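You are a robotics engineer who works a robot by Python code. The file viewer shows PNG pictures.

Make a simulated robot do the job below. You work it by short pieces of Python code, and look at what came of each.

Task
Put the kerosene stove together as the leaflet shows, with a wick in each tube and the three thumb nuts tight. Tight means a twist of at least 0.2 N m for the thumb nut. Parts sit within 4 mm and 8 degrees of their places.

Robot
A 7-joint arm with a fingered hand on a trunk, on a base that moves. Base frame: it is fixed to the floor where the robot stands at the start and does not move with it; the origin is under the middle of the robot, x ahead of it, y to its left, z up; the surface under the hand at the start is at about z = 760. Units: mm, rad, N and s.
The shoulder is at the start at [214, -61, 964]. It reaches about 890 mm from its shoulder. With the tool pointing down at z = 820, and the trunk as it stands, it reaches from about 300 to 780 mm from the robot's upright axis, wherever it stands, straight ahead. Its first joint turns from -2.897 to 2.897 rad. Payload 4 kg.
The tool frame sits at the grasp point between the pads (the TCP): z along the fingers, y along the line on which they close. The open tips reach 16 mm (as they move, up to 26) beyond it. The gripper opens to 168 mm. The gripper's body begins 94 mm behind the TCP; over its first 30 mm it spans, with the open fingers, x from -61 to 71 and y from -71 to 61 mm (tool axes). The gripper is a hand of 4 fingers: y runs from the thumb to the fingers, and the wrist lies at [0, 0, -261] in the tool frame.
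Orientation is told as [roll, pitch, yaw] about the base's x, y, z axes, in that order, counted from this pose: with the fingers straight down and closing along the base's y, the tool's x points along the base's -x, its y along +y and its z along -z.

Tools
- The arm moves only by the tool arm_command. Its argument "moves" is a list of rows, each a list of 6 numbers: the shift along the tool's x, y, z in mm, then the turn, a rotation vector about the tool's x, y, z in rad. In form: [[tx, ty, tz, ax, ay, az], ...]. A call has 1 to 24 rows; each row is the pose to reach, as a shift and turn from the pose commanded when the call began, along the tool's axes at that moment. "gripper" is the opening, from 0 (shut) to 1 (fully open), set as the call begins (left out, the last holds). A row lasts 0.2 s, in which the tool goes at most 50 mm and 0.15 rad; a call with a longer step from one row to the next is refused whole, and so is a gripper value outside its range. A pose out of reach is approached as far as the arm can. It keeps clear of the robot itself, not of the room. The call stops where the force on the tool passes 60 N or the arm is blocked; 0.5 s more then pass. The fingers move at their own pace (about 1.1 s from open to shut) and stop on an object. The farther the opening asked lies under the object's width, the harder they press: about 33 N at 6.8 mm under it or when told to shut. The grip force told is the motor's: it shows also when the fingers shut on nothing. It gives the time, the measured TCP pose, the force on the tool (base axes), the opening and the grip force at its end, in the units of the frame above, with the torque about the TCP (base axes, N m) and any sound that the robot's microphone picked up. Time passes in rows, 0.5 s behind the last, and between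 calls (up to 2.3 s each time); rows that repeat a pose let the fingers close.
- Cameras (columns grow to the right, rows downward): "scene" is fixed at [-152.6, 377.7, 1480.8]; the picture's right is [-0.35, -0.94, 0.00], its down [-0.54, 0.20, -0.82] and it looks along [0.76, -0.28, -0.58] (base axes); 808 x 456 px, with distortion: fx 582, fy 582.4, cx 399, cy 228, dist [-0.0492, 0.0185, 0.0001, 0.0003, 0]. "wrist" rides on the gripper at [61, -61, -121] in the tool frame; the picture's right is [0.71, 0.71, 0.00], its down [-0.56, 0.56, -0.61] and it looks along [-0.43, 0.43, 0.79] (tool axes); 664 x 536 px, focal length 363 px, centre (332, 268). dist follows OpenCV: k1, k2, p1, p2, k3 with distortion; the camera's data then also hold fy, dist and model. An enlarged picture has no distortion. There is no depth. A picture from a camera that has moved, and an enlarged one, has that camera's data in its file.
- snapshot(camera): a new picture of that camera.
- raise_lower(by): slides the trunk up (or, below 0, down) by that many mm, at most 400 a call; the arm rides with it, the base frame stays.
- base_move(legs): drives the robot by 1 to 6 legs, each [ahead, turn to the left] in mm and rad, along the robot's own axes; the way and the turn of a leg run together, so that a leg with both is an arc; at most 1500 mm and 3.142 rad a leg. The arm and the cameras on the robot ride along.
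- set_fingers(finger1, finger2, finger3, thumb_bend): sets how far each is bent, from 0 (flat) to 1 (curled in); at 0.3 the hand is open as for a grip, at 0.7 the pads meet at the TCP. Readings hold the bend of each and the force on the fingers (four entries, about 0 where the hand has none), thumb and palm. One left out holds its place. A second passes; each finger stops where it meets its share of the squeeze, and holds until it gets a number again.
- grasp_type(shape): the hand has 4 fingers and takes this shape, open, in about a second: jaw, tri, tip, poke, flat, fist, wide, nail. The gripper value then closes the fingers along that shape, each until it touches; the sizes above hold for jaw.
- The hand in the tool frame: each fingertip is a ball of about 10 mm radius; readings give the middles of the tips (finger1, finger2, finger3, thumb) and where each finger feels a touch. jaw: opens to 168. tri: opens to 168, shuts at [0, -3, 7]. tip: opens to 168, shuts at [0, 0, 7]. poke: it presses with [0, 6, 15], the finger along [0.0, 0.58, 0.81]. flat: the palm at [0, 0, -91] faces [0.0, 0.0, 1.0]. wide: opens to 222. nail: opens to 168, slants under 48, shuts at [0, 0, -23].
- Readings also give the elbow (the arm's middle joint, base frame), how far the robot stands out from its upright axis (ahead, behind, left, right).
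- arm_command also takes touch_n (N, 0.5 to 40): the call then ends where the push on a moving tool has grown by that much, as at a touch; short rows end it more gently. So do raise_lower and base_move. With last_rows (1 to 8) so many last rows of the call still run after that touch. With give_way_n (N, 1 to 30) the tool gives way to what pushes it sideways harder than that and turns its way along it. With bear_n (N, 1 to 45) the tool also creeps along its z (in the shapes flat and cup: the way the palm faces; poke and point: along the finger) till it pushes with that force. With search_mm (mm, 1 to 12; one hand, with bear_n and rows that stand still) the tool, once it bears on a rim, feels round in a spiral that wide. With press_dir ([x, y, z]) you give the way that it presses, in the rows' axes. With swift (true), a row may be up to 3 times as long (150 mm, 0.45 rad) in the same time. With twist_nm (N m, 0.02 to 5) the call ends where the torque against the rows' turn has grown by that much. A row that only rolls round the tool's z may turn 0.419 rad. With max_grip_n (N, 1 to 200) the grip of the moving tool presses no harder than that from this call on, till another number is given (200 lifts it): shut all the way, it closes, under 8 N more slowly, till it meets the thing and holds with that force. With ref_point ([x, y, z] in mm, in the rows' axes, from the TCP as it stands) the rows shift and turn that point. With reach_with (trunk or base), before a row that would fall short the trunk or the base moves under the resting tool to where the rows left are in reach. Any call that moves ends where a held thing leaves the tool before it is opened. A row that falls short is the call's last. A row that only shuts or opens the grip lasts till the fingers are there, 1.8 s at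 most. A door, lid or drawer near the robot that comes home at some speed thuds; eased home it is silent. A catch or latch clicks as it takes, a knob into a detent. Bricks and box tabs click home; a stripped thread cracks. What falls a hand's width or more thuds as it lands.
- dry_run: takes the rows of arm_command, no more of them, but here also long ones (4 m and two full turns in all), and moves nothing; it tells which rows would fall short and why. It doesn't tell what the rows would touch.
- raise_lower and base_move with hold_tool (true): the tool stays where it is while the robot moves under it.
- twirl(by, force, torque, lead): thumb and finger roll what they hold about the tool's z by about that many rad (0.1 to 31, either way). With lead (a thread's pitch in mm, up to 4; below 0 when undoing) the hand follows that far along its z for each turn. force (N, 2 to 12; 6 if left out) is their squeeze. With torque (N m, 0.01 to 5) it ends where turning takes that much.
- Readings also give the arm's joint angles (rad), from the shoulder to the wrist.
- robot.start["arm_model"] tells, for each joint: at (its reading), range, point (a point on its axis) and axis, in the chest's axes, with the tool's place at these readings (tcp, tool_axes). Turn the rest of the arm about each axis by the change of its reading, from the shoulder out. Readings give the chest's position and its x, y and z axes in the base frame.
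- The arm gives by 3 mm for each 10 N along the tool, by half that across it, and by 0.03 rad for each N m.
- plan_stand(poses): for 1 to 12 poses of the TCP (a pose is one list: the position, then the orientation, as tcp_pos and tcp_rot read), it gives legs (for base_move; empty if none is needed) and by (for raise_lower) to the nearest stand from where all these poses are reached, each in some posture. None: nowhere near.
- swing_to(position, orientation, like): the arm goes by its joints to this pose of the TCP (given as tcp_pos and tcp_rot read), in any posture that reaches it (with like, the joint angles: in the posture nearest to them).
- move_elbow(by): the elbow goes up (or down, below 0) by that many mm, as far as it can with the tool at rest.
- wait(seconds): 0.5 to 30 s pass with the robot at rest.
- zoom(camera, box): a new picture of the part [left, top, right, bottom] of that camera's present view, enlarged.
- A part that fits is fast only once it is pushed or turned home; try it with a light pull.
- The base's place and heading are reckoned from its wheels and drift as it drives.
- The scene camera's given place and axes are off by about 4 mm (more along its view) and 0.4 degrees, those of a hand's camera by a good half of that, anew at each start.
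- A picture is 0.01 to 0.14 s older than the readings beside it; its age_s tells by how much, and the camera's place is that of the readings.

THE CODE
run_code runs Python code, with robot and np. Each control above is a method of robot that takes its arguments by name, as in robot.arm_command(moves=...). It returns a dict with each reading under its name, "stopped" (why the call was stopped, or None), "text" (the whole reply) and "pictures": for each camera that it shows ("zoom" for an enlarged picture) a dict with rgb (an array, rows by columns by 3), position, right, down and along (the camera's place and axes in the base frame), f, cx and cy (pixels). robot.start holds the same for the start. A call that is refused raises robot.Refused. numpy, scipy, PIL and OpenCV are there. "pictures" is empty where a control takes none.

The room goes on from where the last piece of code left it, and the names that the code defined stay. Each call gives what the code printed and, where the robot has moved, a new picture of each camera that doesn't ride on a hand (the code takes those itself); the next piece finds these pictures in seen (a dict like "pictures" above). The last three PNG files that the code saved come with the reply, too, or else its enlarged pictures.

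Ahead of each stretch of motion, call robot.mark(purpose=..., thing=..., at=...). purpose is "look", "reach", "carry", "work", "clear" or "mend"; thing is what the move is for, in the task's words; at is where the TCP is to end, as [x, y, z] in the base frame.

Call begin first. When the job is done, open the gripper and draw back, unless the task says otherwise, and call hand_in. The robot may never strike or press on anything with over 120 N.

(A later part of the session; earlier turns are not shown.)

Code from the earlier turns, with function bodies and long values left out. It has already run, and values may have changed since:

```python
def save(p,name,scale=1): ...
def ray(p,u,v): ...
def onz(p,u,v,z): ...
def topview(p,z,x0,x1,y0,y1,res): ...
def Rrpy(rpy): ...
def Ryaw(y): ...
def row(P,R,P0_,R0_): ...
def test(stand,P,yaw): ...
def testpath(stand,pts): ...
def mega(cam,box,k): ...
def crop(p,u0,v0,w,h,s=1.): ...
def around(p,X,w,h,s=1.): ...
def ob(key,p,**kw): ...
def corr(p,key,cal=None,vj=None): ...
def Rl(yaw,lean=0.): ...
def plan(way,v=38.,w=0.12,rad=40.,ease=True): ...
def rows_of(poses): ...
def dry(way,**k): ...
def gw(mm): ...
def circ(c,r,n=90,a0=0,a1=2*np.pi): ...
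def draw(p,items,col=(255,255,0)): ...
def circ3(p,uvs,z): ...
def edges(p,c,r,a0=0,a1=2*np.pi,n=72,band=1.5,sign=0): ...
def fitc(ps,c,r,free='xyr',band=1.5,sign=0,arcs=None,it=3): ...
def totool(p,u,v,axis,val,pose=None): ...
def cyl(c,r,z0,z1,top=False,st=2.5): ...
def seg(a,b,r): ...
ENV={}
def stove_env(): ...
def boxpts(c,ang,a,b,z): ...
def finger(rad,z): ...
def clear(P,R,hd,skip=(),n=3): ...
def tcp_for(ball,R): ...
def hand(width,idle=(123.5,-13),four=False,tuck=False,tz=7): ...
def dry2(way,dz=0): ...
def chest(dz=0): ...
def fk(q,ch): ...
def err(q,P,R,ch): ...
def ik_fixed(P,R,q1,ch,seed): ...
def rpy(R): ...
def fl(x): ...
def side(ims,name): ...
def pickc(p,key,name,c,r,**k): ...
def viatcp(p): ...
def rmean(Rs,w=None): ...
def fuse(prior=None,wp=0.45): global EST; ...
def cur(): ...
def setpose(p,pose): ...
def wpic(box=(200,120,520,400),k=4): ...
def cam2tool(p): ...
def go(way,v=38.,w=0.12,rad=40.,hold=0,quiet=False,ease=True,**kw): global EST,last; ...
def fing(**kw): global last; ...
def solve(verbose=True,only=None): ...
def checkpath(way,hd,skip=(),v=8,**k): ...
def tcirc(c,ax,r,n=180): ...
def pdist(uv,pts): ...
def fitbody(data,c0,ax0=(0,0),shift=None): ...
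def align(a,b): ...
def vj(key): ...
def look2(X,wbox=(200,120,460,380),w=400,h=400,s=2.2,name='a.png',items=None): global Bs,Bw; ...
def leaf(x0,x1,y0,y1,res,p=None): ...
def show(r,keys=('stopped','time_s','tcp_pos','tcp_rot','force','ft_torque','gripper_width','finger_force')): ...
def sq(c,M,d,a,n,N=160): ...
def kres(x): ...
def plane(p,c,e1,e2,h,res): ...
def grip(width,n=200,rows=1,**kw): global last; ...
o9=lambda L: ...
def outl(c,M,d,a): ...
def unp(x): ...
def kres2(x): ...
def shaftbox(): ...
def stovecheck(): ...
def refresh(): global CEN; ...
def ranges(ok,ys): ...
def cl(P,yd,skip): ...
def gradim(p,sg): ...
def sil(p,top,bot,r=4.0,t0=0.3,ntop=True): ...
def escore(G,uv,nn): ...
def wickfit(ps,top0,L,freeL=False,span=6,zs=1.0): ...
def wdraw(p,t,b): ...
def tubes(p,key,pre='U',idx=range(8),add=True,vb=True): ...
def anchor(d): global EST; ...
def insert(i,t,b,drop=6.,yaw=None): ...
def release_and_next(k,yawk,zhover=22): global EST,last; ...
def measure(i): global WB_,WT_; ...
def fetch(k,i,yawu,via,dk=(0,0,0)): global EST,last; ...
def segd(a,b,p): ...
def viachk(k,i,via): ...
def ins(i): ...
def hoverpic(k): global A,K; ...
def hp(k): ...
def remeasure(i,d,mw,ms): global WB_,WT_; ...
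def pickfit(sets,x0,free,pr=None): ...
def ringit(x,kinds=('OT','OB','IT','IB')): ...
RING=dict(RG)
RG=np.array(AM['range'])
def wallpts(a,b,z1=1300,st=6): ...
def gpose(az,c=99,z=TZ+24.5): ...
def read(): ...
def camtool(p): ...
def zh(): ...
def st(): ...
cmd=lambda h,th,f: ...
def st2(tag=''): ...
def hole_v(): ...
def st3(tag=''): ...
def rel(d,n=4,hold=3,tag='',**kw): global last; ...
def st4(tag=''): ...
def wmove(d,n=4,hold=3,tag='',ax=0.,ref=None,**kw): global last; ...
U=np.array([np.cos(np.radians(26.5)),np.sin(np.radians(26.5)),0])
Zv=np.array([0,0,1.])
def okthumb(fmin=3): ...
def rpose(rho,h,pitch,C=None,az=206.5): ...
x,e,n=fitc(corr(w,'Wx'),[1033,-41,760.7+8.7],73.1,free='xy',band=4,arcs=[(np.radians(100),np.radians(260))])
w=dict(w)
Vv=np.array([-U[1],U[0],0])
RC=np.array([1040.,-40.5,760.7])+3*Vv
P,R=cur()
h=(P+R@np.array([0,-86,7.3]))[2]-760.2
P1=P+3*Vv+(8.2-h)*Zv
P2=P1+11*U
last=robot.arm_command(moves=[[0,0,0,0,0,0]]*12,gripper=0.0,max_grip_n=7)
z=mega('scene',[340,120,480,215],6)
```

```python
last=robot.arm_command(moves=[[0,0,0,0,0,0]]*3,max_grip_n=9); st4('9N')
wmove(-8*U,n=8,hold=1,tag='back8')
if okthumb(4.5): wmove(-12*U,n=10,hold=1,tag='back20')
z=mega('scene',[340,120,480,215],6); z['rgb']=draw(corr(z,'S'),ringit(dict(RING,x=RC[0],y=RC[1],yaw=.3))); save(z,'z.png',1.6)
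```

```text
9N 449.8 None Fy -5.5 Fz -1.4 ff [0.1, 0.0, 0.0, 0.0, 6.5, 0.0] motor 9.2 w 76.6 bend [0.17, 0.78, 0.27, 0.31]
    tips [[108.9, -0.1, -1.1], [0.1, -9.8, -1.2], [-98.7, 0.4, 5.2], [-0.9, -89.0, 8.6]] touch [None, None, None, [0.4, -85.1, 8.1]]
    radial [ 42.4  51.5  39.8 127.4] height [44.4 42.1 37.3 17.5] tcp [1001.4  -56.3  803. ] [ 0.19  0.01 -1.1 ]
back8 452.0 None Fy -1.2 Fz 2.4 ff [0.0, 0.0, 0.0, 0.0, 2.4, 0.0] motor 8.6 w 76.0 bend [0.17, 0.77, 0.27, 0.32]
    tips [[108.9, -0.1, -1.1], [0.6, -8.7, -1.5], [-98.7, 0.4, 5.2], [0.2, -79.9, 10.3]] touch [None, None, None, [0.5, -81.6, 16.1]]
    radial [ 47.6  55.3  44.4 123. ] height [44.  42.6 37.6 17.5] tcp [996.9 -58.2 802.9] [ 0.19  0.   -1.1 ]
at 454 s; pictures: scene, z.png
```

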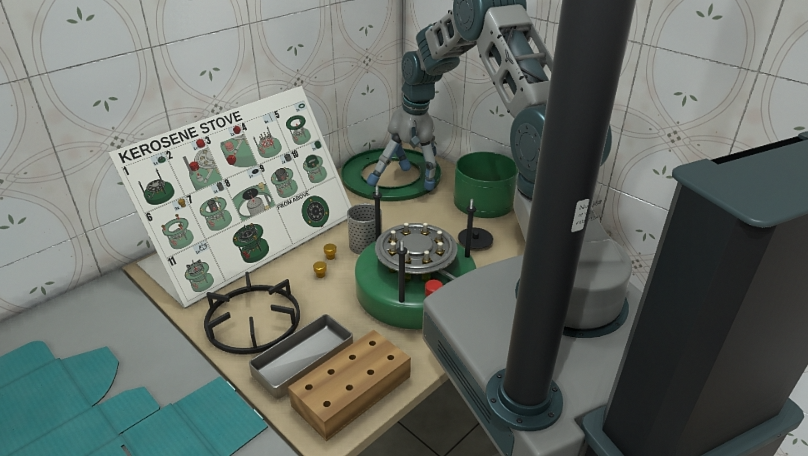

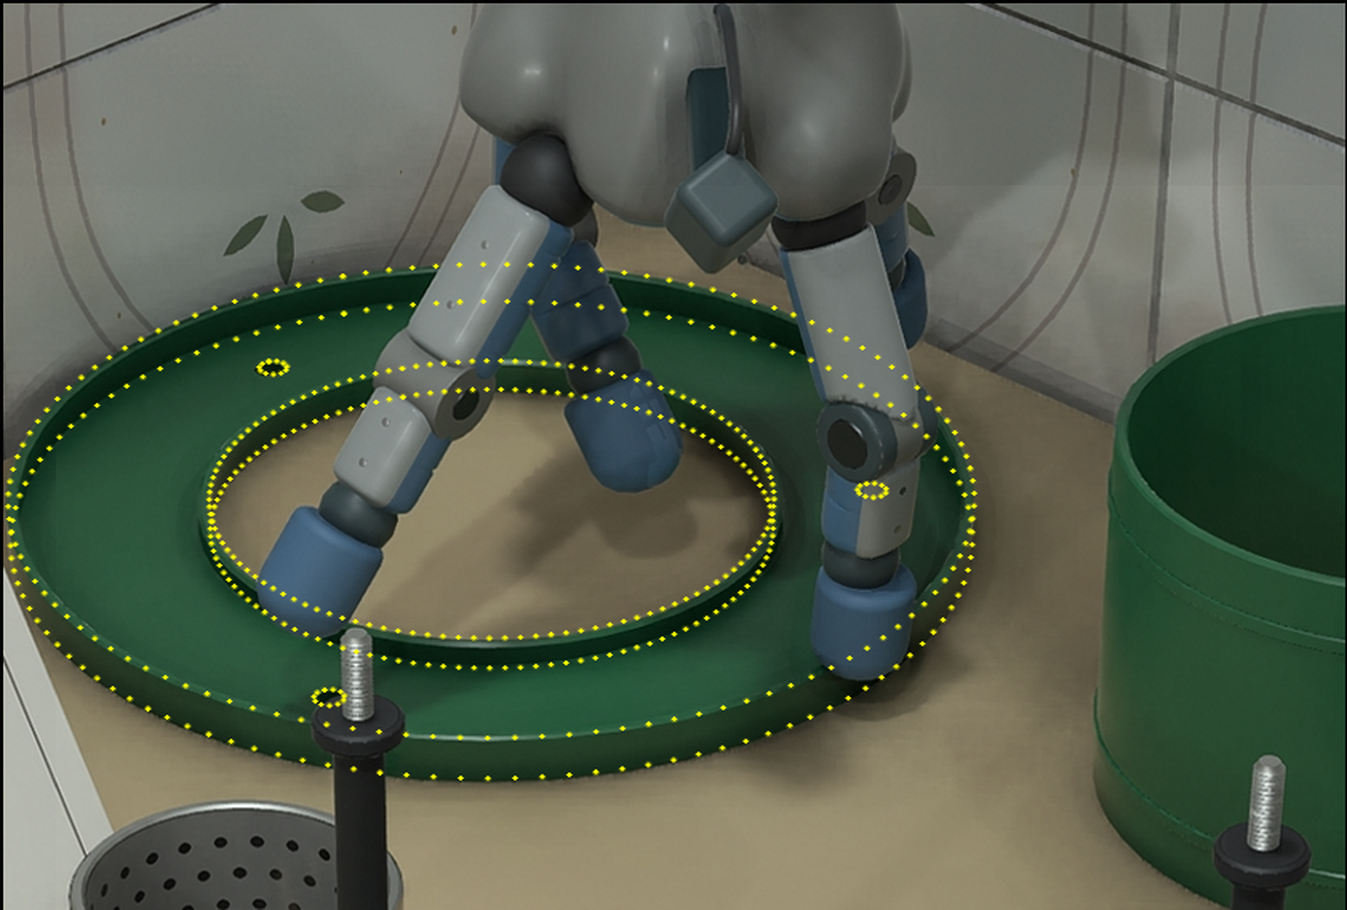

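```python
robot.mark(purpose='mend',thing='green top ring',at=[930.,-93.,812.])
for rho,h,pt in [(104,22,17),(104,22,19),(104,22,21),(104,22,23)]:
    print(rho,pt,end=' '); dry([rpose(rho,h,pt)])
P,R=cur()
Ph,Rh_=rpose(122,52,11)
go([(P+14*Zv,R),(Ph,Rh_)],v=20,rad=8,quiet=True); st4('hover')
last=robot.set_fingers(finger1=0.02,finger3=0.02,finger2=0.0,thumb_bend=0.7); st4('set')
last=robot.wait(seconds=1.5); st4('w')
w=wpic((60,0,620,460),2); W_t3=w
x,e,n=fitc(corr(w,'Wx'),[RC[0],RC[1],760.7+8.7],73.1,free='xy',band=3,arcs=[(np.radians(100),np.radians(260))]); print(x,e,n)
w=dict(w); w['rgb']=draw(corr(w,'Wx'),ringit(dict(RING,x=RC[0],y=RC[1],yaw=.3))); save(w,'w.png')
```

```text
104 17 every row is in reach
104 19 every row is in reach
104 21 every row is in reach
104 23 would fall short: row 7 (row 7: the arm can't take that pose from this posture; short by 5.0 mm and 0.052 rad; the last pose is in reach with the trunk moved by -50.0 mm; with reach_with the robot looks for a place from which the rows are in reach)
hover 457.2 None Fy -0.3 Fz -0.6 ff [0.0, 0.0, 0.0, 0.0, 0.0, 0.0] motor 0.0 w 57.9 bend [0.05, 0.71, 0.04, 0.41]
    tips [[124.4, -0.4, -11.7], [0.6, 4.0, 6.9], [-124.1, 0.5, -13.2], [-0.3, -71.2, 6.8]] touch None
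    radial [119.6 119.  118.9 192.8] height [63.9 44.5 64.6 58.6] tcp [929.8 -92.  812.2] [-0.19  0.   -1.11]
set 459.2 None Fy 0.1 Fz -0.1 ff [0.0, 0.0, 0.0, 0.0, 0.0, 0.1] motor 0.1 w 125.7 bend [0.0, 0.61, 0.0, 0.59]
    tips [[129.3, 0.1, -17.4], [0.9, 23.6, 13.1], [-130.6, 0.2, -19.0], [-0.1, -44.6, 12.8]] touch None
    radial [118.1 100.9 118.1 167.8] height [69.4 34.8 70.3 47.7] tcp [929.8 -92.  812.2] [-0.19  0.   -1.11]
w 460.7 None Fy 0.2 Fz -0.1 ff [0.0, 0.0, 0.0, 0.0, 0.0, 0.0] motor 0.0 w 119.1 bend [0.0, 0.47, 0.0, 0.69]
    tips [[131.3, 0.2, -18.3], [0.4, 53.6, 17.0], [-130.8, 0.4, -19.6], [-0.3, -13.8, 7.8]] touch None
    radial [117.8  72.1 117.8 136.6] height [70.3 25.3 70.9 46.9] tcp [929.8 -92.  812.2] [-0.19  0.   -1.11]
[1038.09  -36.49  769.4    73.1 ] 0.17 63
at 461 s; pictures: scene, w.png
```

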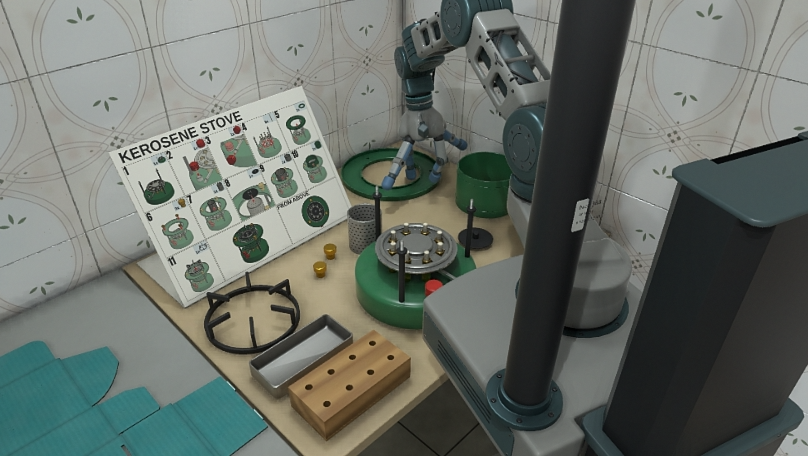

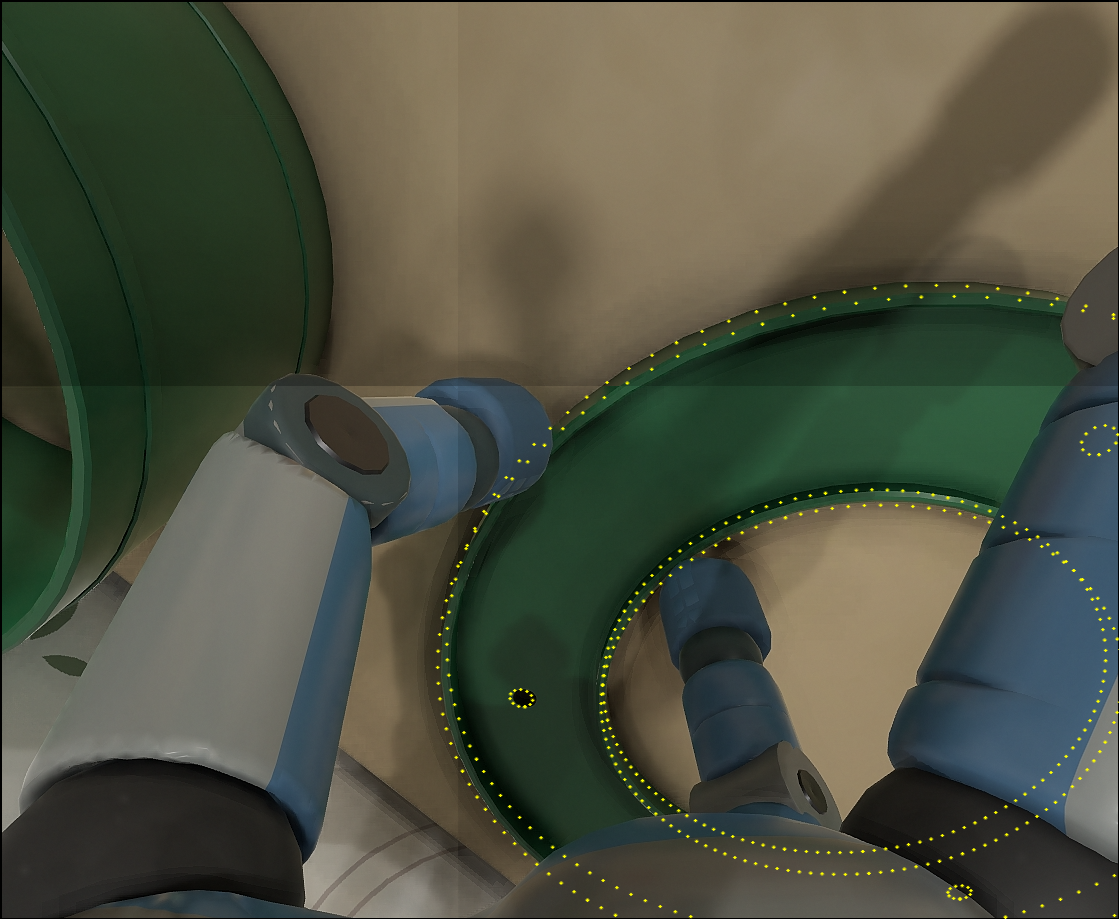

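```python
last=robot.wait(seconds=3.0); st4('w')
RC=np.array([1038.1,-36.5,760.7])
robot.mark(purpose='reach',thing='green top ring',at=[945.,-83.,775.])
P,R=cur(); t=P+R@np.array(last['fingertips'][3]); tgt=RC-136*U; tgt[2]=760.2+13
if last['fingertips'][1][1]>115:
    go([(P+(tgt-t)*[1,1,.3],R),(P+tgt-t,R)],v=8,rad=3,hold=1,quiet=True); st4('near')
    wmove([0,0,-3.5],n=3,hold=3,tag='down')
```

```text
w 463.7 None Fy 0.2 Fz -0.1 ff [0.0, 0.0, 0.0, 0.0, 0.1, 0.0] motor 0.1 w 118.7 bend [0.0, 0.3, 0.0, 0.7]
    tips [[131.3, 0.2, -18.3], [-0.4, 90.1, 9.2], [-130.8, 0.4, -19.6], [0.5, -10.0, 7.1]] touch None
    radial [117.8  34.8 117.8 132.8] height [70.3 26.2 70.9 46.9] tcp [929.8 -92.  812.2] [-0.19  0.   -1.11]
at 464 s; pictures: scene
```

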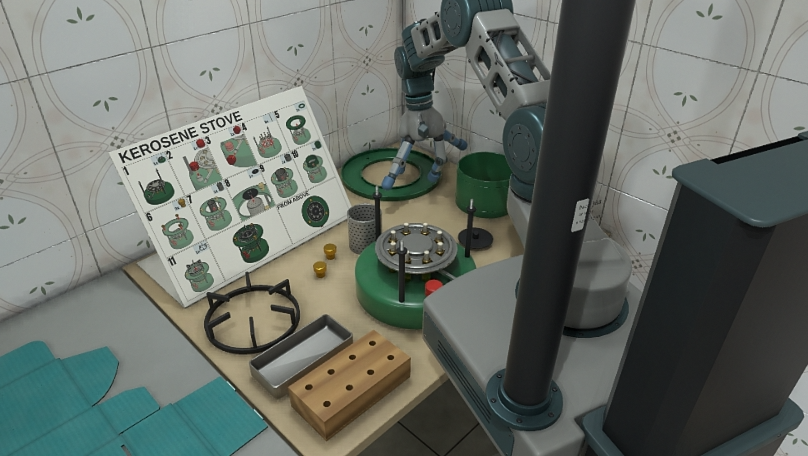

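```python
P,R=cur(); t=P+R@np.array([0,-10,7.]); tgt=RC-136*U; tgt[2]=760.2+24
go([(P+tgt-t,R)],v=2.0,hold=1,quiet=True,ease=False); st4('near')
if last['fingertips'][1][1]>118:
    wmove([0,0,-11],n=4,hold=1,tag='low'); wmove([0,0,-3.5],n=3,hold=3,tag='down')
```

```text
near 466.9 None Fy -0.2 Fz 0.3 ff [0.0, 0.2, 0.0, 0.1, 0.1, 0.1] motor 0.3 w 118.7 bend [0.0, 0.18, 0.0, 0.7]
    tips [[131.3, 0.2, -18.3], [0.1, 107.6, 0.9], [-130.8, 0.4, -19.6], [0.5, -10.0, 7.1]] touch None
    radial [120.6  19.  121.  135.7] height [47.4  8.8 48.4 24.2] tcp [926.7 -92.4 789.5] [-0.18  0.   -1.11]
at 467 s; pictures: scene
```

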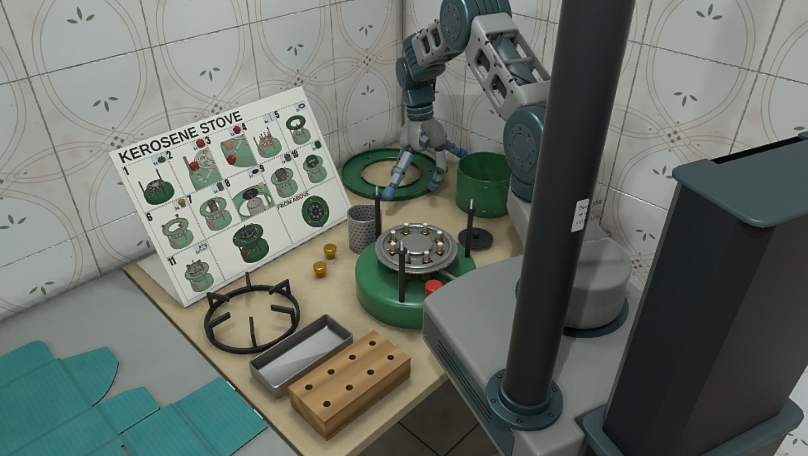

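```python
last=robot.wait(seconds=4.0); st4('w')
if last['fingertips'][1][1]>120:
    wmove([0,0,-11],n=4,hold=1,tag='low'); wmove([0,0,-3.5],n=3,hold=3,tag='down')
```

```text
w 470.9 None Fy 0.0 Fz -0.1 ff [0.0, 0.0, 0.0, 0.0, 0.1, 0.1] motor 0.0 w 118.7 bend [0.0, 0.0, 0.0, 0.7]
    tips [[131.3, 0.2, -18.3], [0.0, 130.6, -17.9], [-130.8, 0.4, -19.6], [0.5, -10.0, 7.1]] touch None
    radial [120.6  -7.1 121.  135.7] height [47.4 23.  48.4 24.2] tcp [926.7 -92.4 789.5] [-0.18  0.   -1.11]
low 472.1 None Fy -0.2 Fz 0.0 ff [0.0, 0.0, 0.0, 0.0, 0.1, 0.2] motor 0.1 w 118.7 bend [0.0, 0.0, 0.0, 0.7]
    tips [[131.3, 0.2, -18.3], [0.1, 131.2, -19.4], [-130.8, 0.4, -19.6], [0.5, -10.0, 7.1]] touch None
    radial [121.7  -6.8 122.1 136.8] height [35.3 11.9 36.1 12. ] tcp [925.8 -93.  777.3] [-0.19  0.   -1.11]
down 473.7 None Fy -0.5 Fz 3.1 ff [0.0, 0.1, 0.0, 0.0, 3.2, 0.0] motor 1.7 w 118.6 bend [0.0, 0.0, 0.0, 0.7]
    tips [[131.3, 0.2, -18.3], [0.1, 131.2, -19.4], [-130.8, 0.4, -19.6], [0.3, -8.8, 7.0]] touch [None, None, None, [0.0, -10.0, 17.9]]
    radial [120.7  -7.8 121.1 134.7] height [33.1  9.7 34.1  9.8] tcp [926.9 -92.9 775.2] [-0.19  0.   -1.11]
at 474 s; pictures: scene
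```

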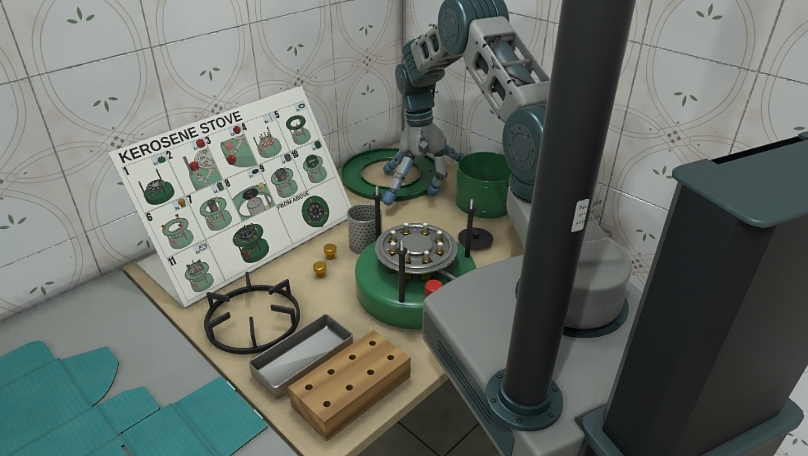

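```python
robot.mark(purpose='work',thing='green top ring',at=[945.,-84.,800.])
wmove(12*U,n=5,hold=2,tag='push12')
F=-np.array(last.get('mean force') or last['force'])@U
if F<5.5 and last['fingertips'][3][1]<-5:
    wmove(min(8,(6.5-F)/0.65)*U,n=4,hold=3,tag='push')
w=wpic((150,100,450,350),4); save(w,'w.png')
```

```text
push12 475.5 None Fy -5.6 Fz 4.8 ff [0.1, 0.0, 0.0, 0.1, 10.1, 0.0] motor 5.0 w 118.5 bend [0.0, 0.0, 0.0, 0.7]
    tips [[131.3, 0.2, -18.3], [0.6, 131.4, -20.2], [-130.8, 0.4, -19.6], [0.1, -11.2, 6.3]] touch [None, None, None, [0.1, -9.3, 11.2]]
    radial [111.8 -16.9 112.3 128.2] height [33.8 10.6 34.9 11.7] tcp [935.  -89.7 776. ] [-0.19  0.   -1.11]
at 476 s; pictures: scene, w.png
```

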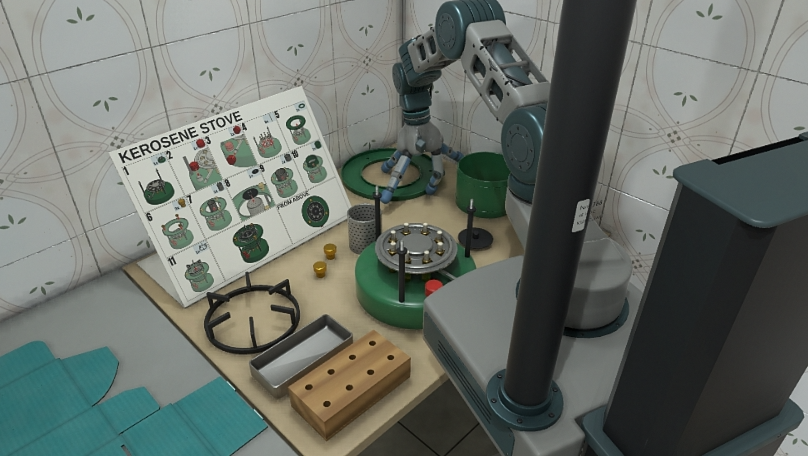

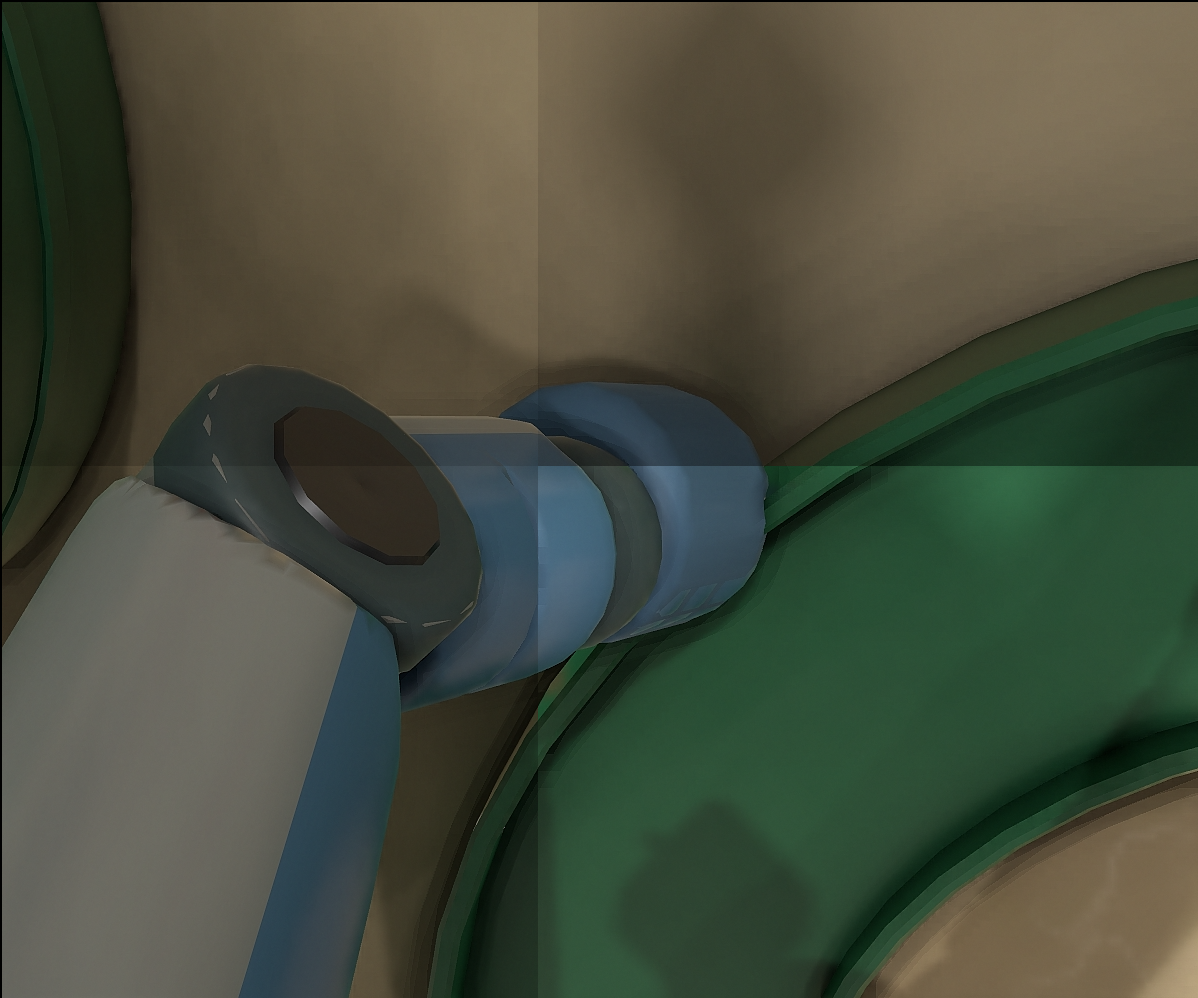

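```python
wmove(11*Zv+0.7*U,n=7,hold=3,tag='up11')
z=mega('scene',[340,120,480,215],6); z['rgb']=draw(corr(z,'S'),ringit(dict(RING,x=RC[0],y=RC[1],yaw=.3))); save(z,'z.png',1.6)
w=wpic((150,100,450,350),4); save(w,'w.png')
```

```text
up11 477.6 None Fy -1.8 Fz 2.8 ff [0.0, 0.0, 0.0, 0.0, 4.7, 0.0] motor 2.6 w 118.6 bend [0.0, 0.0, 0.0, 0.7]
    tips [[131.3, 0.2, -18.3], [0.6, 131.4, -20.2], [-130.8, 0.4, -19.6], [0.7, -8.3, 5.9]] touch [None, None, None, [-0.3, -8.8, 16.0]]
    radial [109.6 -19.5 109.5 122.6] height [44.5 21.6 45.2 22.1] tcp [937.  -87.7 786.5] [-0.19  0.   -1.11]
at 478 s; pictures: scene, z.png, w.png
```

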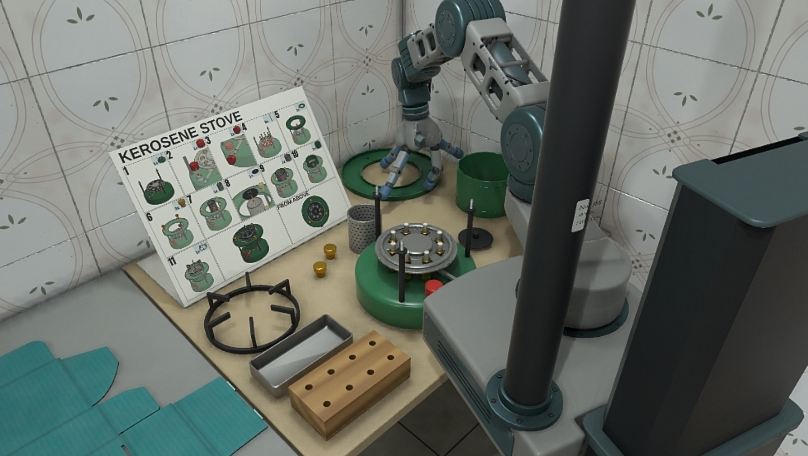

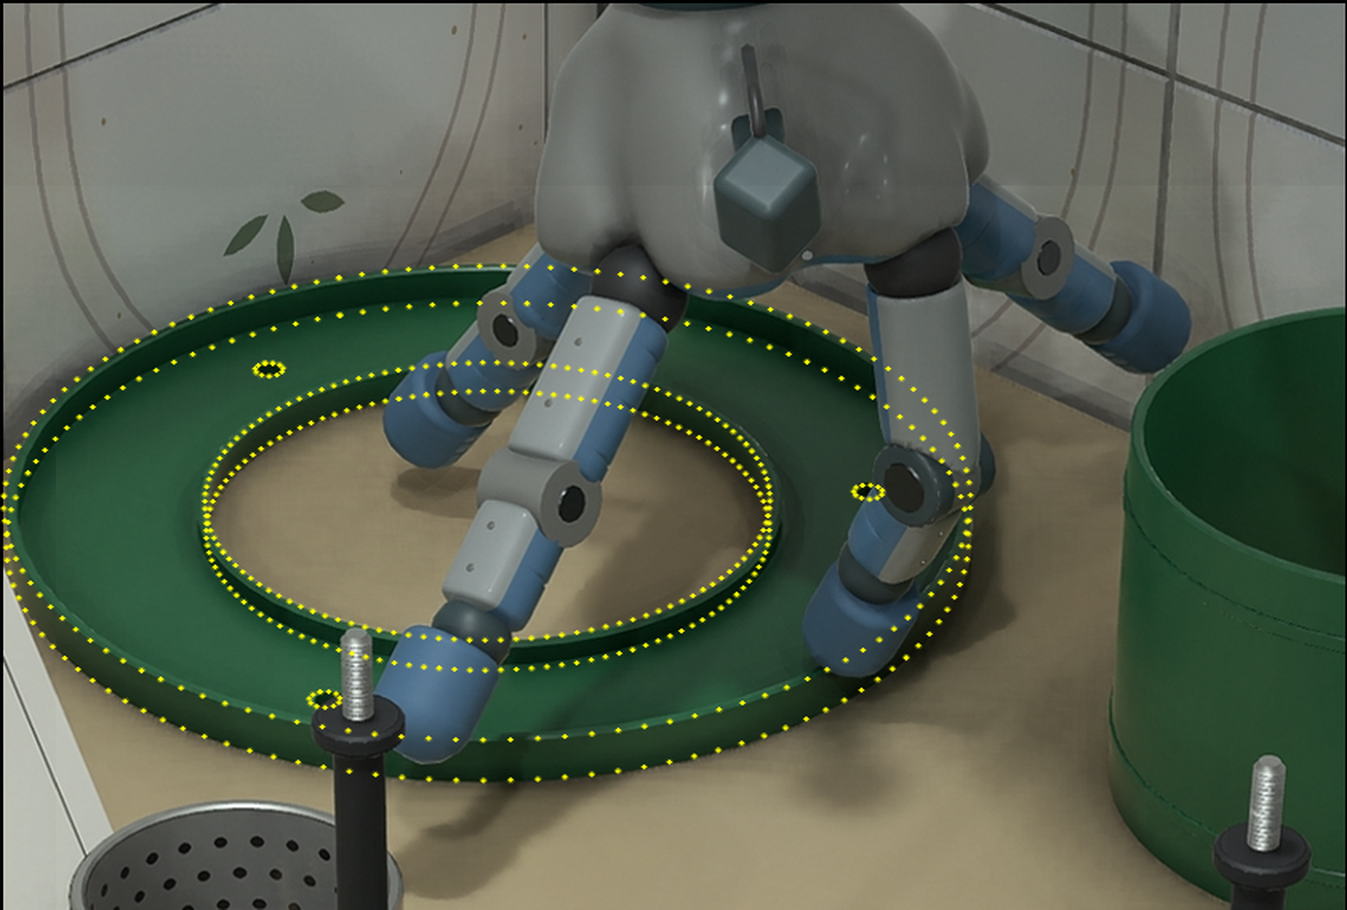

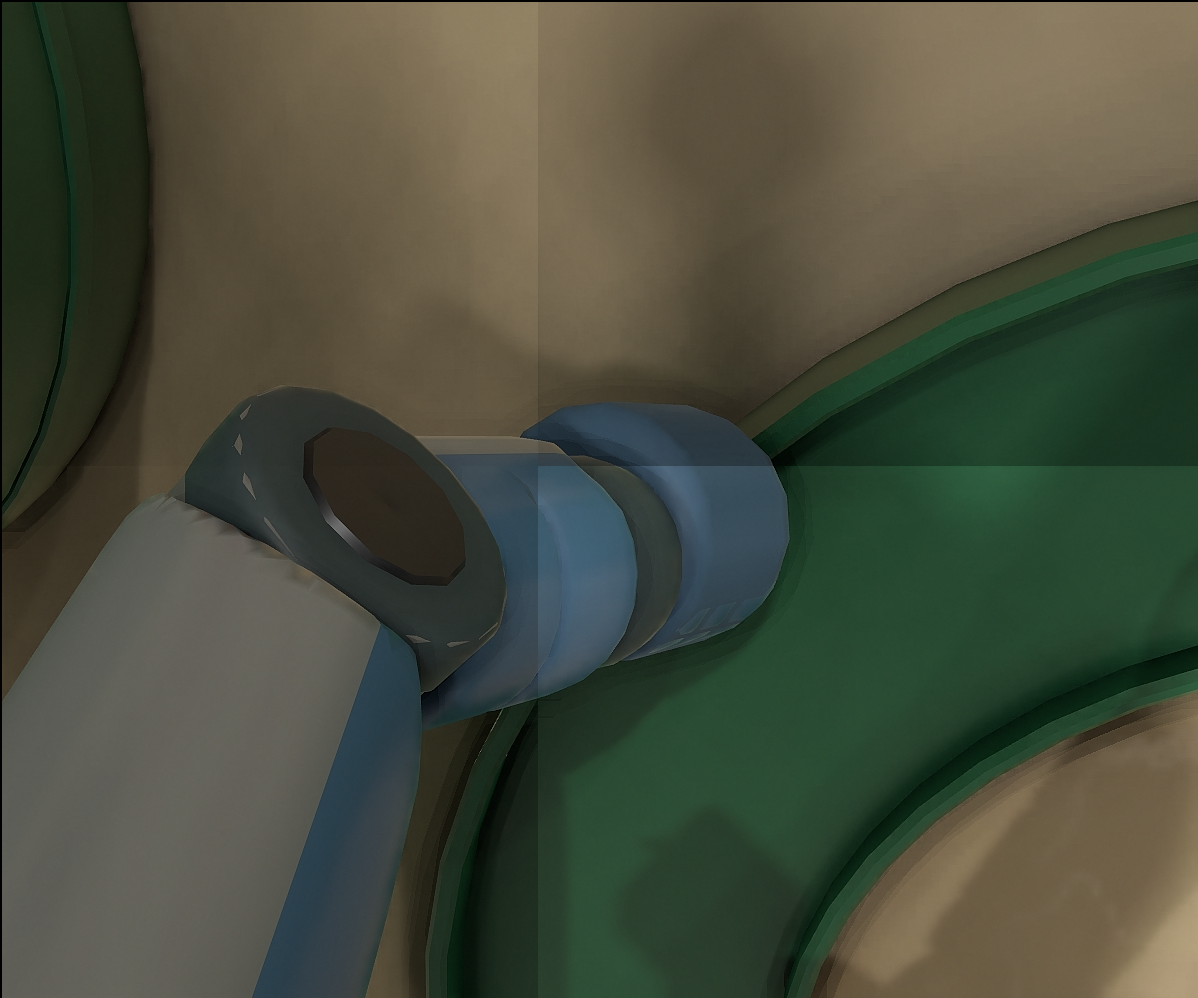

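```python
Z=corr(z,'S'); P,R=cur()
def intool(p,u,v,axis,val):
    o,d=ray(p,u,v); o=R.T@(o-P); d=R.T@d; return o+d*(val-o[axis])/d[axis]
print('thumb knuckle',intool(Z,903/1.6,487/1.6,0,13))
print('f1 knuckle',intool(Z,572/1.6,503/1.6,1,-13))
print('f2 knuckle',intool(Z,505/1.6,330/1.6,0,13))
print('f3 knuckle',intool(Z,1048/1.6,257/1.6,1,-13))
print('thumb base',intool(Z,912/1.6,262/1.6,0,0),'f1 base',intool(Z,640/1.6,287/1.6,1,0))
print('thumb ball',intool(Z,868/1.6,572/1.6,0,0),'f1 ball',intool(Z,473/1.6,628/1.6,1,0))
Wc=corr(w,'Wx'); print('thumb knuckle (wrist)',intool(Wc,382,505,0,13))
z2=mega('scene',[340,120,480,215],6); z2=corr(z2,'S')
tips=[P+R@np.array(t) for t in last['fingertips']]
its=[]
for t in tips:
    d=t-z2['position']; d/=np.linalg.norm(d); a=np.cross(d,[0,0,1]); a/=np.linalg.norm(a); b=np.cross(d,a)
    its.append(np.array([t+9*(np.cos(s)*a+np.sin(s)*b) for s in np.linspace(0,6.28,24)])); its.append(t)
z2['rgb']=draw(z2,its); save(z2,'z.png',1.6)
```

```text
thumb knuckle [ 13.   -44.71 -40.58]
f1 knuckle [ 89.66 -13.   -59.91]
f2 knuckle [ 13.    85.12 -59.17]
f3 knuckle [-81.36 -13.   -60.56]
thumb base [  0.   -43.35 -92.05] f1 base [ 46.54   0.   -95.47]
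thumb ball [ -0.   -17.5   -8.37] f1 ball [113.99   0.   -35.6 ]
thumb knuckle (wrist) [ 13.   -44.14 -41.36]
at 478 s; pictures: z.png
```

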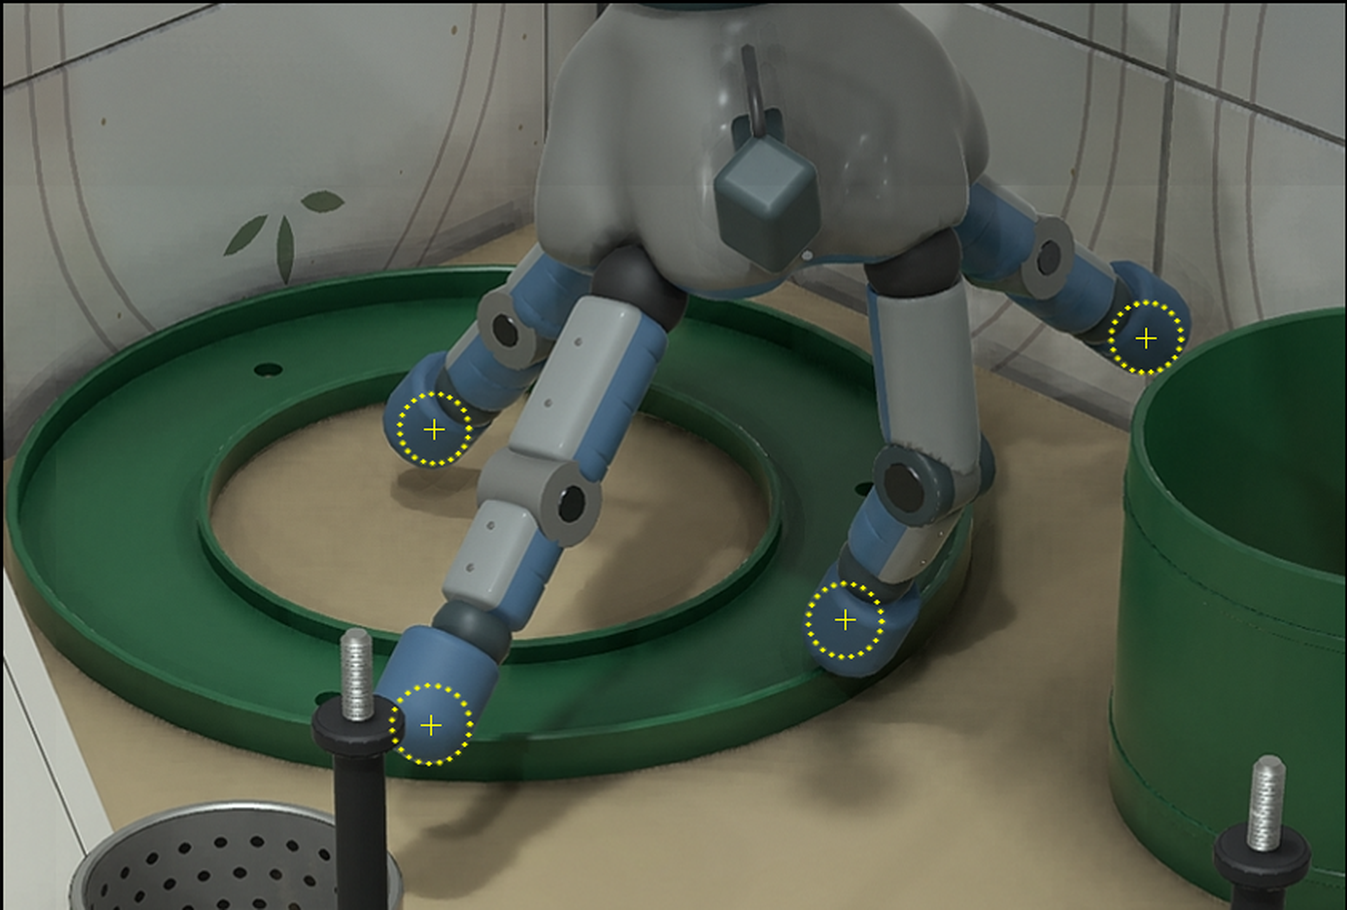

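```python
print(last['joint angles'],last['elbow'],last['chest position'],last['trunk travel left (down, up)'])
print(np.round(RG,2))
print(robot.start['arm_model'])
print({k:(np.round(v,1) if isinstance(v,np.ndarray) and v.size<8 else type(v)) for k,v in ENV.items()} if isinstance(ENV,dict) else type(ENV))
s=mega('scene',[330,200,650,456],4); save(s,'s.png'); Sx=corr(s,'S')
```

```text
[0.309, -0.326, 1.019, 1.264, 0.129, 1.031, -0.466] [743.4, -80.8, 1202.9] [278.7, -71.5, 1095.9] [-579.0, 11.0]
[[-2.86  2.86]
 [-2.36  2.36]
 [-1.47  2.06]
 [ 0.03  2.57]
 [-1.47  1.47]
 [-2.01  2.01]
 [-3.    3.  ]]
{'at': [0.37909, -1.32017, -0.01117, 1.58179, -0.30491, 1.57097, -0.32481], 'range': [[-2.86234, 2.86234], [-2.35619, 2.35619], [-1.46608, 2.05949], [0.03491, 2.56563], [-1.46608, 1.46608], [-2.00713, 2.00713], [-3.00197, 3.00197]], 'point': [[60.0, -0.1, -159.7], [214.2, -61.5, -79.7], [214.2, -61.5, 0.1], [233.6, -34.8, 262.7], [358.2, 136.1, 298.7], [382.1, 207.1, 298.7], [382.1, 207.1, 228.7]], 'axis': [[0.0, 0.0001, -1.0], [0.0, 0.0001, -1.0], [-0.8082, 0.5889, 0.0], [-0.8082, 0.5889, 0.0], [0.0001, 0.0002, -1.0], [-0.9477, 0.3192, 0.0], [0.0001, 0.0001, -1.0]], 'slides': [False, False, False, False, False, False, False], 'tcp': [382.1, 207.1, 38.0], 'tool_axes': [[-1.0, 0.0001, -0.0001], [0.0001, 1.0, 0.0001], [0.0001, 0.0001, -1.0]]}
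{'tank': <class 'numpy.ndarray'>, 'plate': <class 'numpy.ndarray'>, 'boss': <class 'numpy.ndarray'>, 'rib': <class 'numpy.ndarray'>, 'tubes': <class 'numpy.ndarray'>, 'post0': <class 'numpy.ndarray'>, 'post1': <class 'numpy.ndarray'>, 'post2': <class 'numpy.ndarray'>, 'shaft': <class 'numpy.ndarray'>, 'drum': <class 'numpy.ndarray'>, 'outer': <class 'numpy.ndarray'>, 'inner': <class 'numpy.ndarray'>, 'disc': <class 'numpy.ndarray'>, 'ring': <class 'numpy.ndarray'>, 'knob': <class 'numpy.ndarray'>, 'cap': <class 'numpy.ndarray'>, 'N0': <class 'numpy.ndarray'>, 'N1': <class 'numpy.ndarray'>, 'N2': <class 'numpy.ndarray'>, 'block': <class 'numpy.ndarray'>, 'support': <class 'numpy.ndarray'>, 'leaflet': <class 'numpy.ndarray'>, 'W2': <class 'numpy.ndarray'>, 'W3': <class 'numpy.ndarray'>, 'W6': <class 'numpy.ndarray'>, 'W7': <class 'numpy.ndarray'>, 'W5': <class 'numpy.ndarray'>, 'W1': <class 'numpy.ndarray'>, 'W0': <class 'numpy.ndarray'>, 'W4': <class 'numpy.ndarray'>, 'wallR': <class 'numpy.ndarray'>, 'wallB': <class 'numpy.ndarray'>}
at 478 s; pictures: s.png
```

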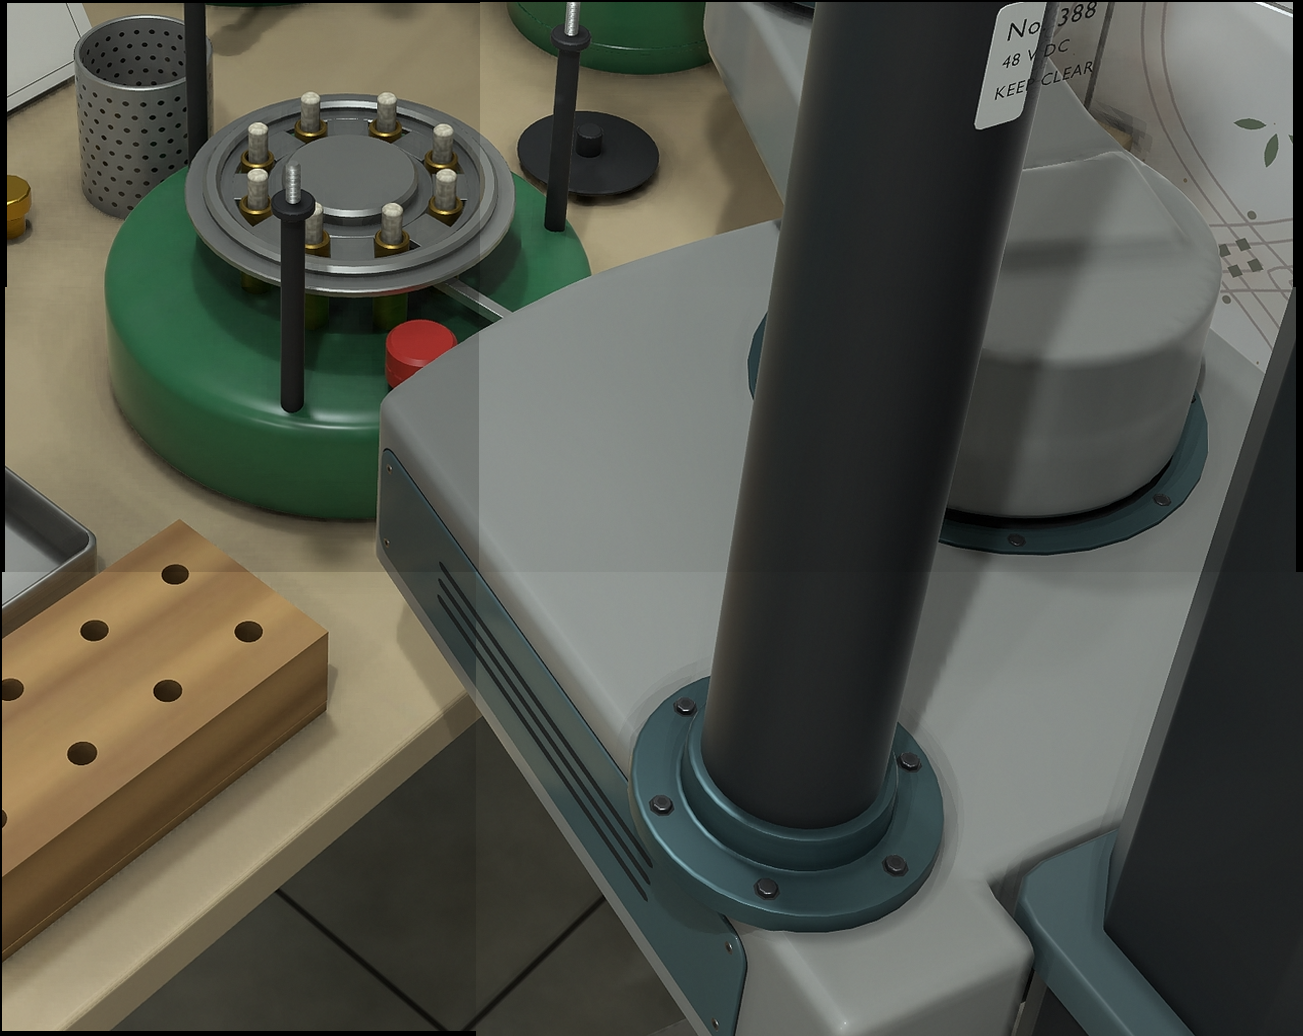

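```python
b=onz(Sx,379,552,829.); o,d=ray(Sx,383,402); s_=((b-o)[:2]@d[:2])/(d[:2]@d[:2]); top=o+d*s_; print(b,top)
edge=np.array([onz(Sx,u,v,top[2]) for u,v in [(386,396),(450,351),(510,314),(580,281),(650,258),(720,236),(778,220)]]); print(edge.round(0))
for k in ['knob','cap','post1','post2','shaft','tank','outer','N2','block']:
    E=ENV[k]; E=E[:,:3]; hi=E[E[:,2]>822]
    print(k,E.min(0).round(0),E.max(0).round(0), None if not len(hi) else np.min(np.linalg.norm(hi[:,None,:2]-edge[None,:,:2],axis=2)).round(0))
print(ENV['wallR'].min(0),ENV['wallR'].max(0),(ENV['wallR'][:,:3]@Vv).mean(),(ENV['wallB'][:,:3]@U).mean())
print('table front',[ (onz(Sx,u,v,760.5).round(0), round(onz(Sx,u,v,760.5)@U)) for u,v in [(40,1030),(250,868),(470,695)]])
```

```text
[427.58 121.85 829.  ] [427.76 122.28 906.  ]
[[430. 120. 906.]
 [446.  88. 906.]
 [458.  58. 906.]
 [467.  23. 906.]
 [471.  -9. 906.]
 [474. -42. 906.]
 [475. -69. 906.]]
knob [486.  -7. 823.] [520.  27. 852.] 21.0
cap [507.  50. 825.] [537.  80. 844.] 50.0
post1 [524. 111. 815.] [542. 129. 943.] 84.0
post2 [597. -46. 815.] [615. -28. 943.] 123.0
shaft [498.   4. 832.] [616.  66. 841.] 33.0
tank [501. -51. 761.] [727. 175. 818.] None
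outer [ 610. -329.  761.] [ 724. -215.  847.] 222.0
N2 [ 562. -140.  761.] [ 587. -115.  786.] None
block [352. 147. 810.] [498. 335. 810.] None
[ 560.  -443.   760.7] [1192.  -131.  1294.7] -647.7154460639737 1031.831112301784
table front [(array([318., 290., 760.]), 414), (array([356., 200., 760.]), 408), (array([404.,  90., 760.]), 402)]
at 478 s; pictures: none, as the robot has not moved
```

```python
robot.mark(purpose='mend',thing='green top ring',at=[950.,-80.,778.])
wmove(14*Zv,n=3,hold=0,tag='up',ax=0.035)
last=robot.set_fingers(thumb_bend=0.565); last=robot.wait(seconds=2.0); st4('thumb')
P,R=cur(); t=P+R@np.array(last['fingertips'][3]); tgt=RC-135.5*U; tgt[2]=760.2+13
if abs(last['bend'][3]-0.565)<0.03:
    go([(P+(tgt-t)*[1,1,.3],R),(P+tgt-t,R)],v=6,rad=3,hold=1,quiet=True); st4('near')
    wmove([0,0,-4.5],n=3,hold=3,tag='down')
```

```text
up 478.6 None Fy -0.7 Fz -0.5 ff [0.0, 0.1, 0.0, 0.0, 0.0, 0.1] motor 0.1 w 118.0 bend [0.0, 0.0, 0.0, 0.7]
    tips [[131.3, 0.2, -18.3], [0.6, 131.4, -20.2], [-130.8, 0.4, -19.6], [-1.2, -7.1, 5.9]] touch None
    radial [109.4 -19.1 109.1 121.8] height [57.5 31.  57.9 35. ] tcp [936.5 -87.4 799.5] [-0.21  0.   -1.11]
thumb 481.9 None Fy -0.1 Fz -0.0 ff [0.0, 0.0, 0.1, 0.0, 0.1, 0.1] motor 0.1 w 123.5 bend [0.0, 0.0, 0.0, 0.56]
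    tips [[131.3, 0.2, -18.3], [0.6, 131.4, -20.2], [-130.8, 0.4, -19.6], [0.1, -39.1, 7.4]] touch None
    radial [109.4 -19.1 109.1 153.4] height [57.5 31.  57.9 40.4] tcp [936.5 -87.4 799.5] [-0.21  0.   -1.11]
near 483.9 None Fy -1.4 Fz 5.1 ff [0.0, 4.7, 0.0, 0.0, 0.4, 0.1] motor 3.1 w 123.6 bend [0.0, 0.0, 0.0, 0.56]
    tips [[131.3, 0.2, -18.3], [0.2, 132.2, -21.5], [-130.8, 0.4, -19.6], [0.1, -39.1, 7.4]] touch [None, [-0.2, 133.7, -13.9], None, [0.1, -30.2, 6.9]]
    radial [ 89.7 -40.2  89.3 133.4] height [31.4  7.7 32.1 13.9] tcp [955.1 -79.9 773.5] [-0.2   0.   -1.11]
down 485.6 None Fy -1.5 Fz 7.2 ff [0.0, 7.2, 0.1, 0.0, 0.9, 0.0] motor 4.7 w 123.6 bend [0.0, 0.0, 0.0, 0.55]
    tips [[131.3, 0.2, -18.3], [0.4, 132.0, -21.7], [-130.8, 0.4, -19.6], [-0.6, -39.5, 6.2]] touch [None, [-0.4, 133.7, -15.0], None, [0.2, -31.5, 5.0]]
    radial [ 89.4 -40.4  89.6 133.3] height [28.6  7.1 29.4 11.8] tcp [955.  -79.1 770.7] [-0.19  0.   -1.11]
at 486 s; pictures: scene
```

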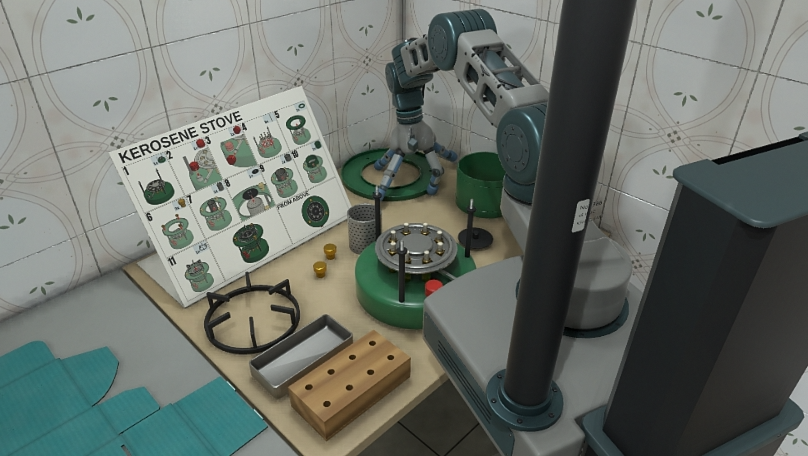

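```python
robot.mark(purpose='mend',thing='green top ring',at=[1000.,-70.,812.])
P,R=cur()
Pb=np.r_[RC[:2]-25*U[:2]-5*Vv[:2],812.]
go([(P+[0,0,35]-1*U,R),(Pb,Ryaw(np.radians(-80)))],v=22,rad=10,quiet=True); st4('up')
s=corr(mega('scene',[400,110,560,250],5),'S'); S_d=s
x,e,n=fitc(s,[844,-200,853],68.3,free='xy',band=6); print('drum',x,e,n); DR=x.copy()
x2,e,n=fitc(s,[*x[:2],853],68.3,free='xyr',band=2); print('drum',x2,e,n)
wl=[u_*U+(-647.7)*Vv+[0,0,760.7] for u_ in np.linspace(750,1032,30)]; wb=[1031.8*U+v_*Vv+[0,0,760.7] for v_ in np.linspace(-648,-400,20)]
s=dict(s); s['rgb']=draw(s,[circ([x[0],x[1],853],68.3,60),circ([x[0],x[1],760.7],68.3,60),np.array(wl),np.array(wb)]); save(s,'s.png',1.5)
w=corr(wpic((0,0,664,536),2),'Wx'); W_c=w; w=dict(w); w['rgb']=draw(w,[np.array(wl),np.array(wb)]+ringit(dict(RING,x=RC[0],y=RC[1],yaw=.3))); save(w,'w.png')
```

```text
up 487.4 None Fy -0.0 Fz -0.1 ff [0.0, 0.0, 0.0, 0.1, 0.1, 0.0] motor 0.1 w 123.3 bend [0.0, 0.0, 0.0, 0.56]
    tips [[131.3, 0.2, -18.3], [0.0, 130.3, -19.7], [-130.8, 0.4, -19.6], [0.3, -38.5, 7.3]] touch None
    radial [-11.2 -98.   63.9  64.5] height [63.1 61.1 67.  40.2] tcp [1015.3  -52.3  806.3] [-0.04 -0.01 -1.4 ]
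drum [ 847.77 -203.03  853.     68.3 ] 0.57 61
drum [ 847.72 -203.35  853.     68.53] 0.23 42
at 487 s; pictures: scene, s.png, w.png
```

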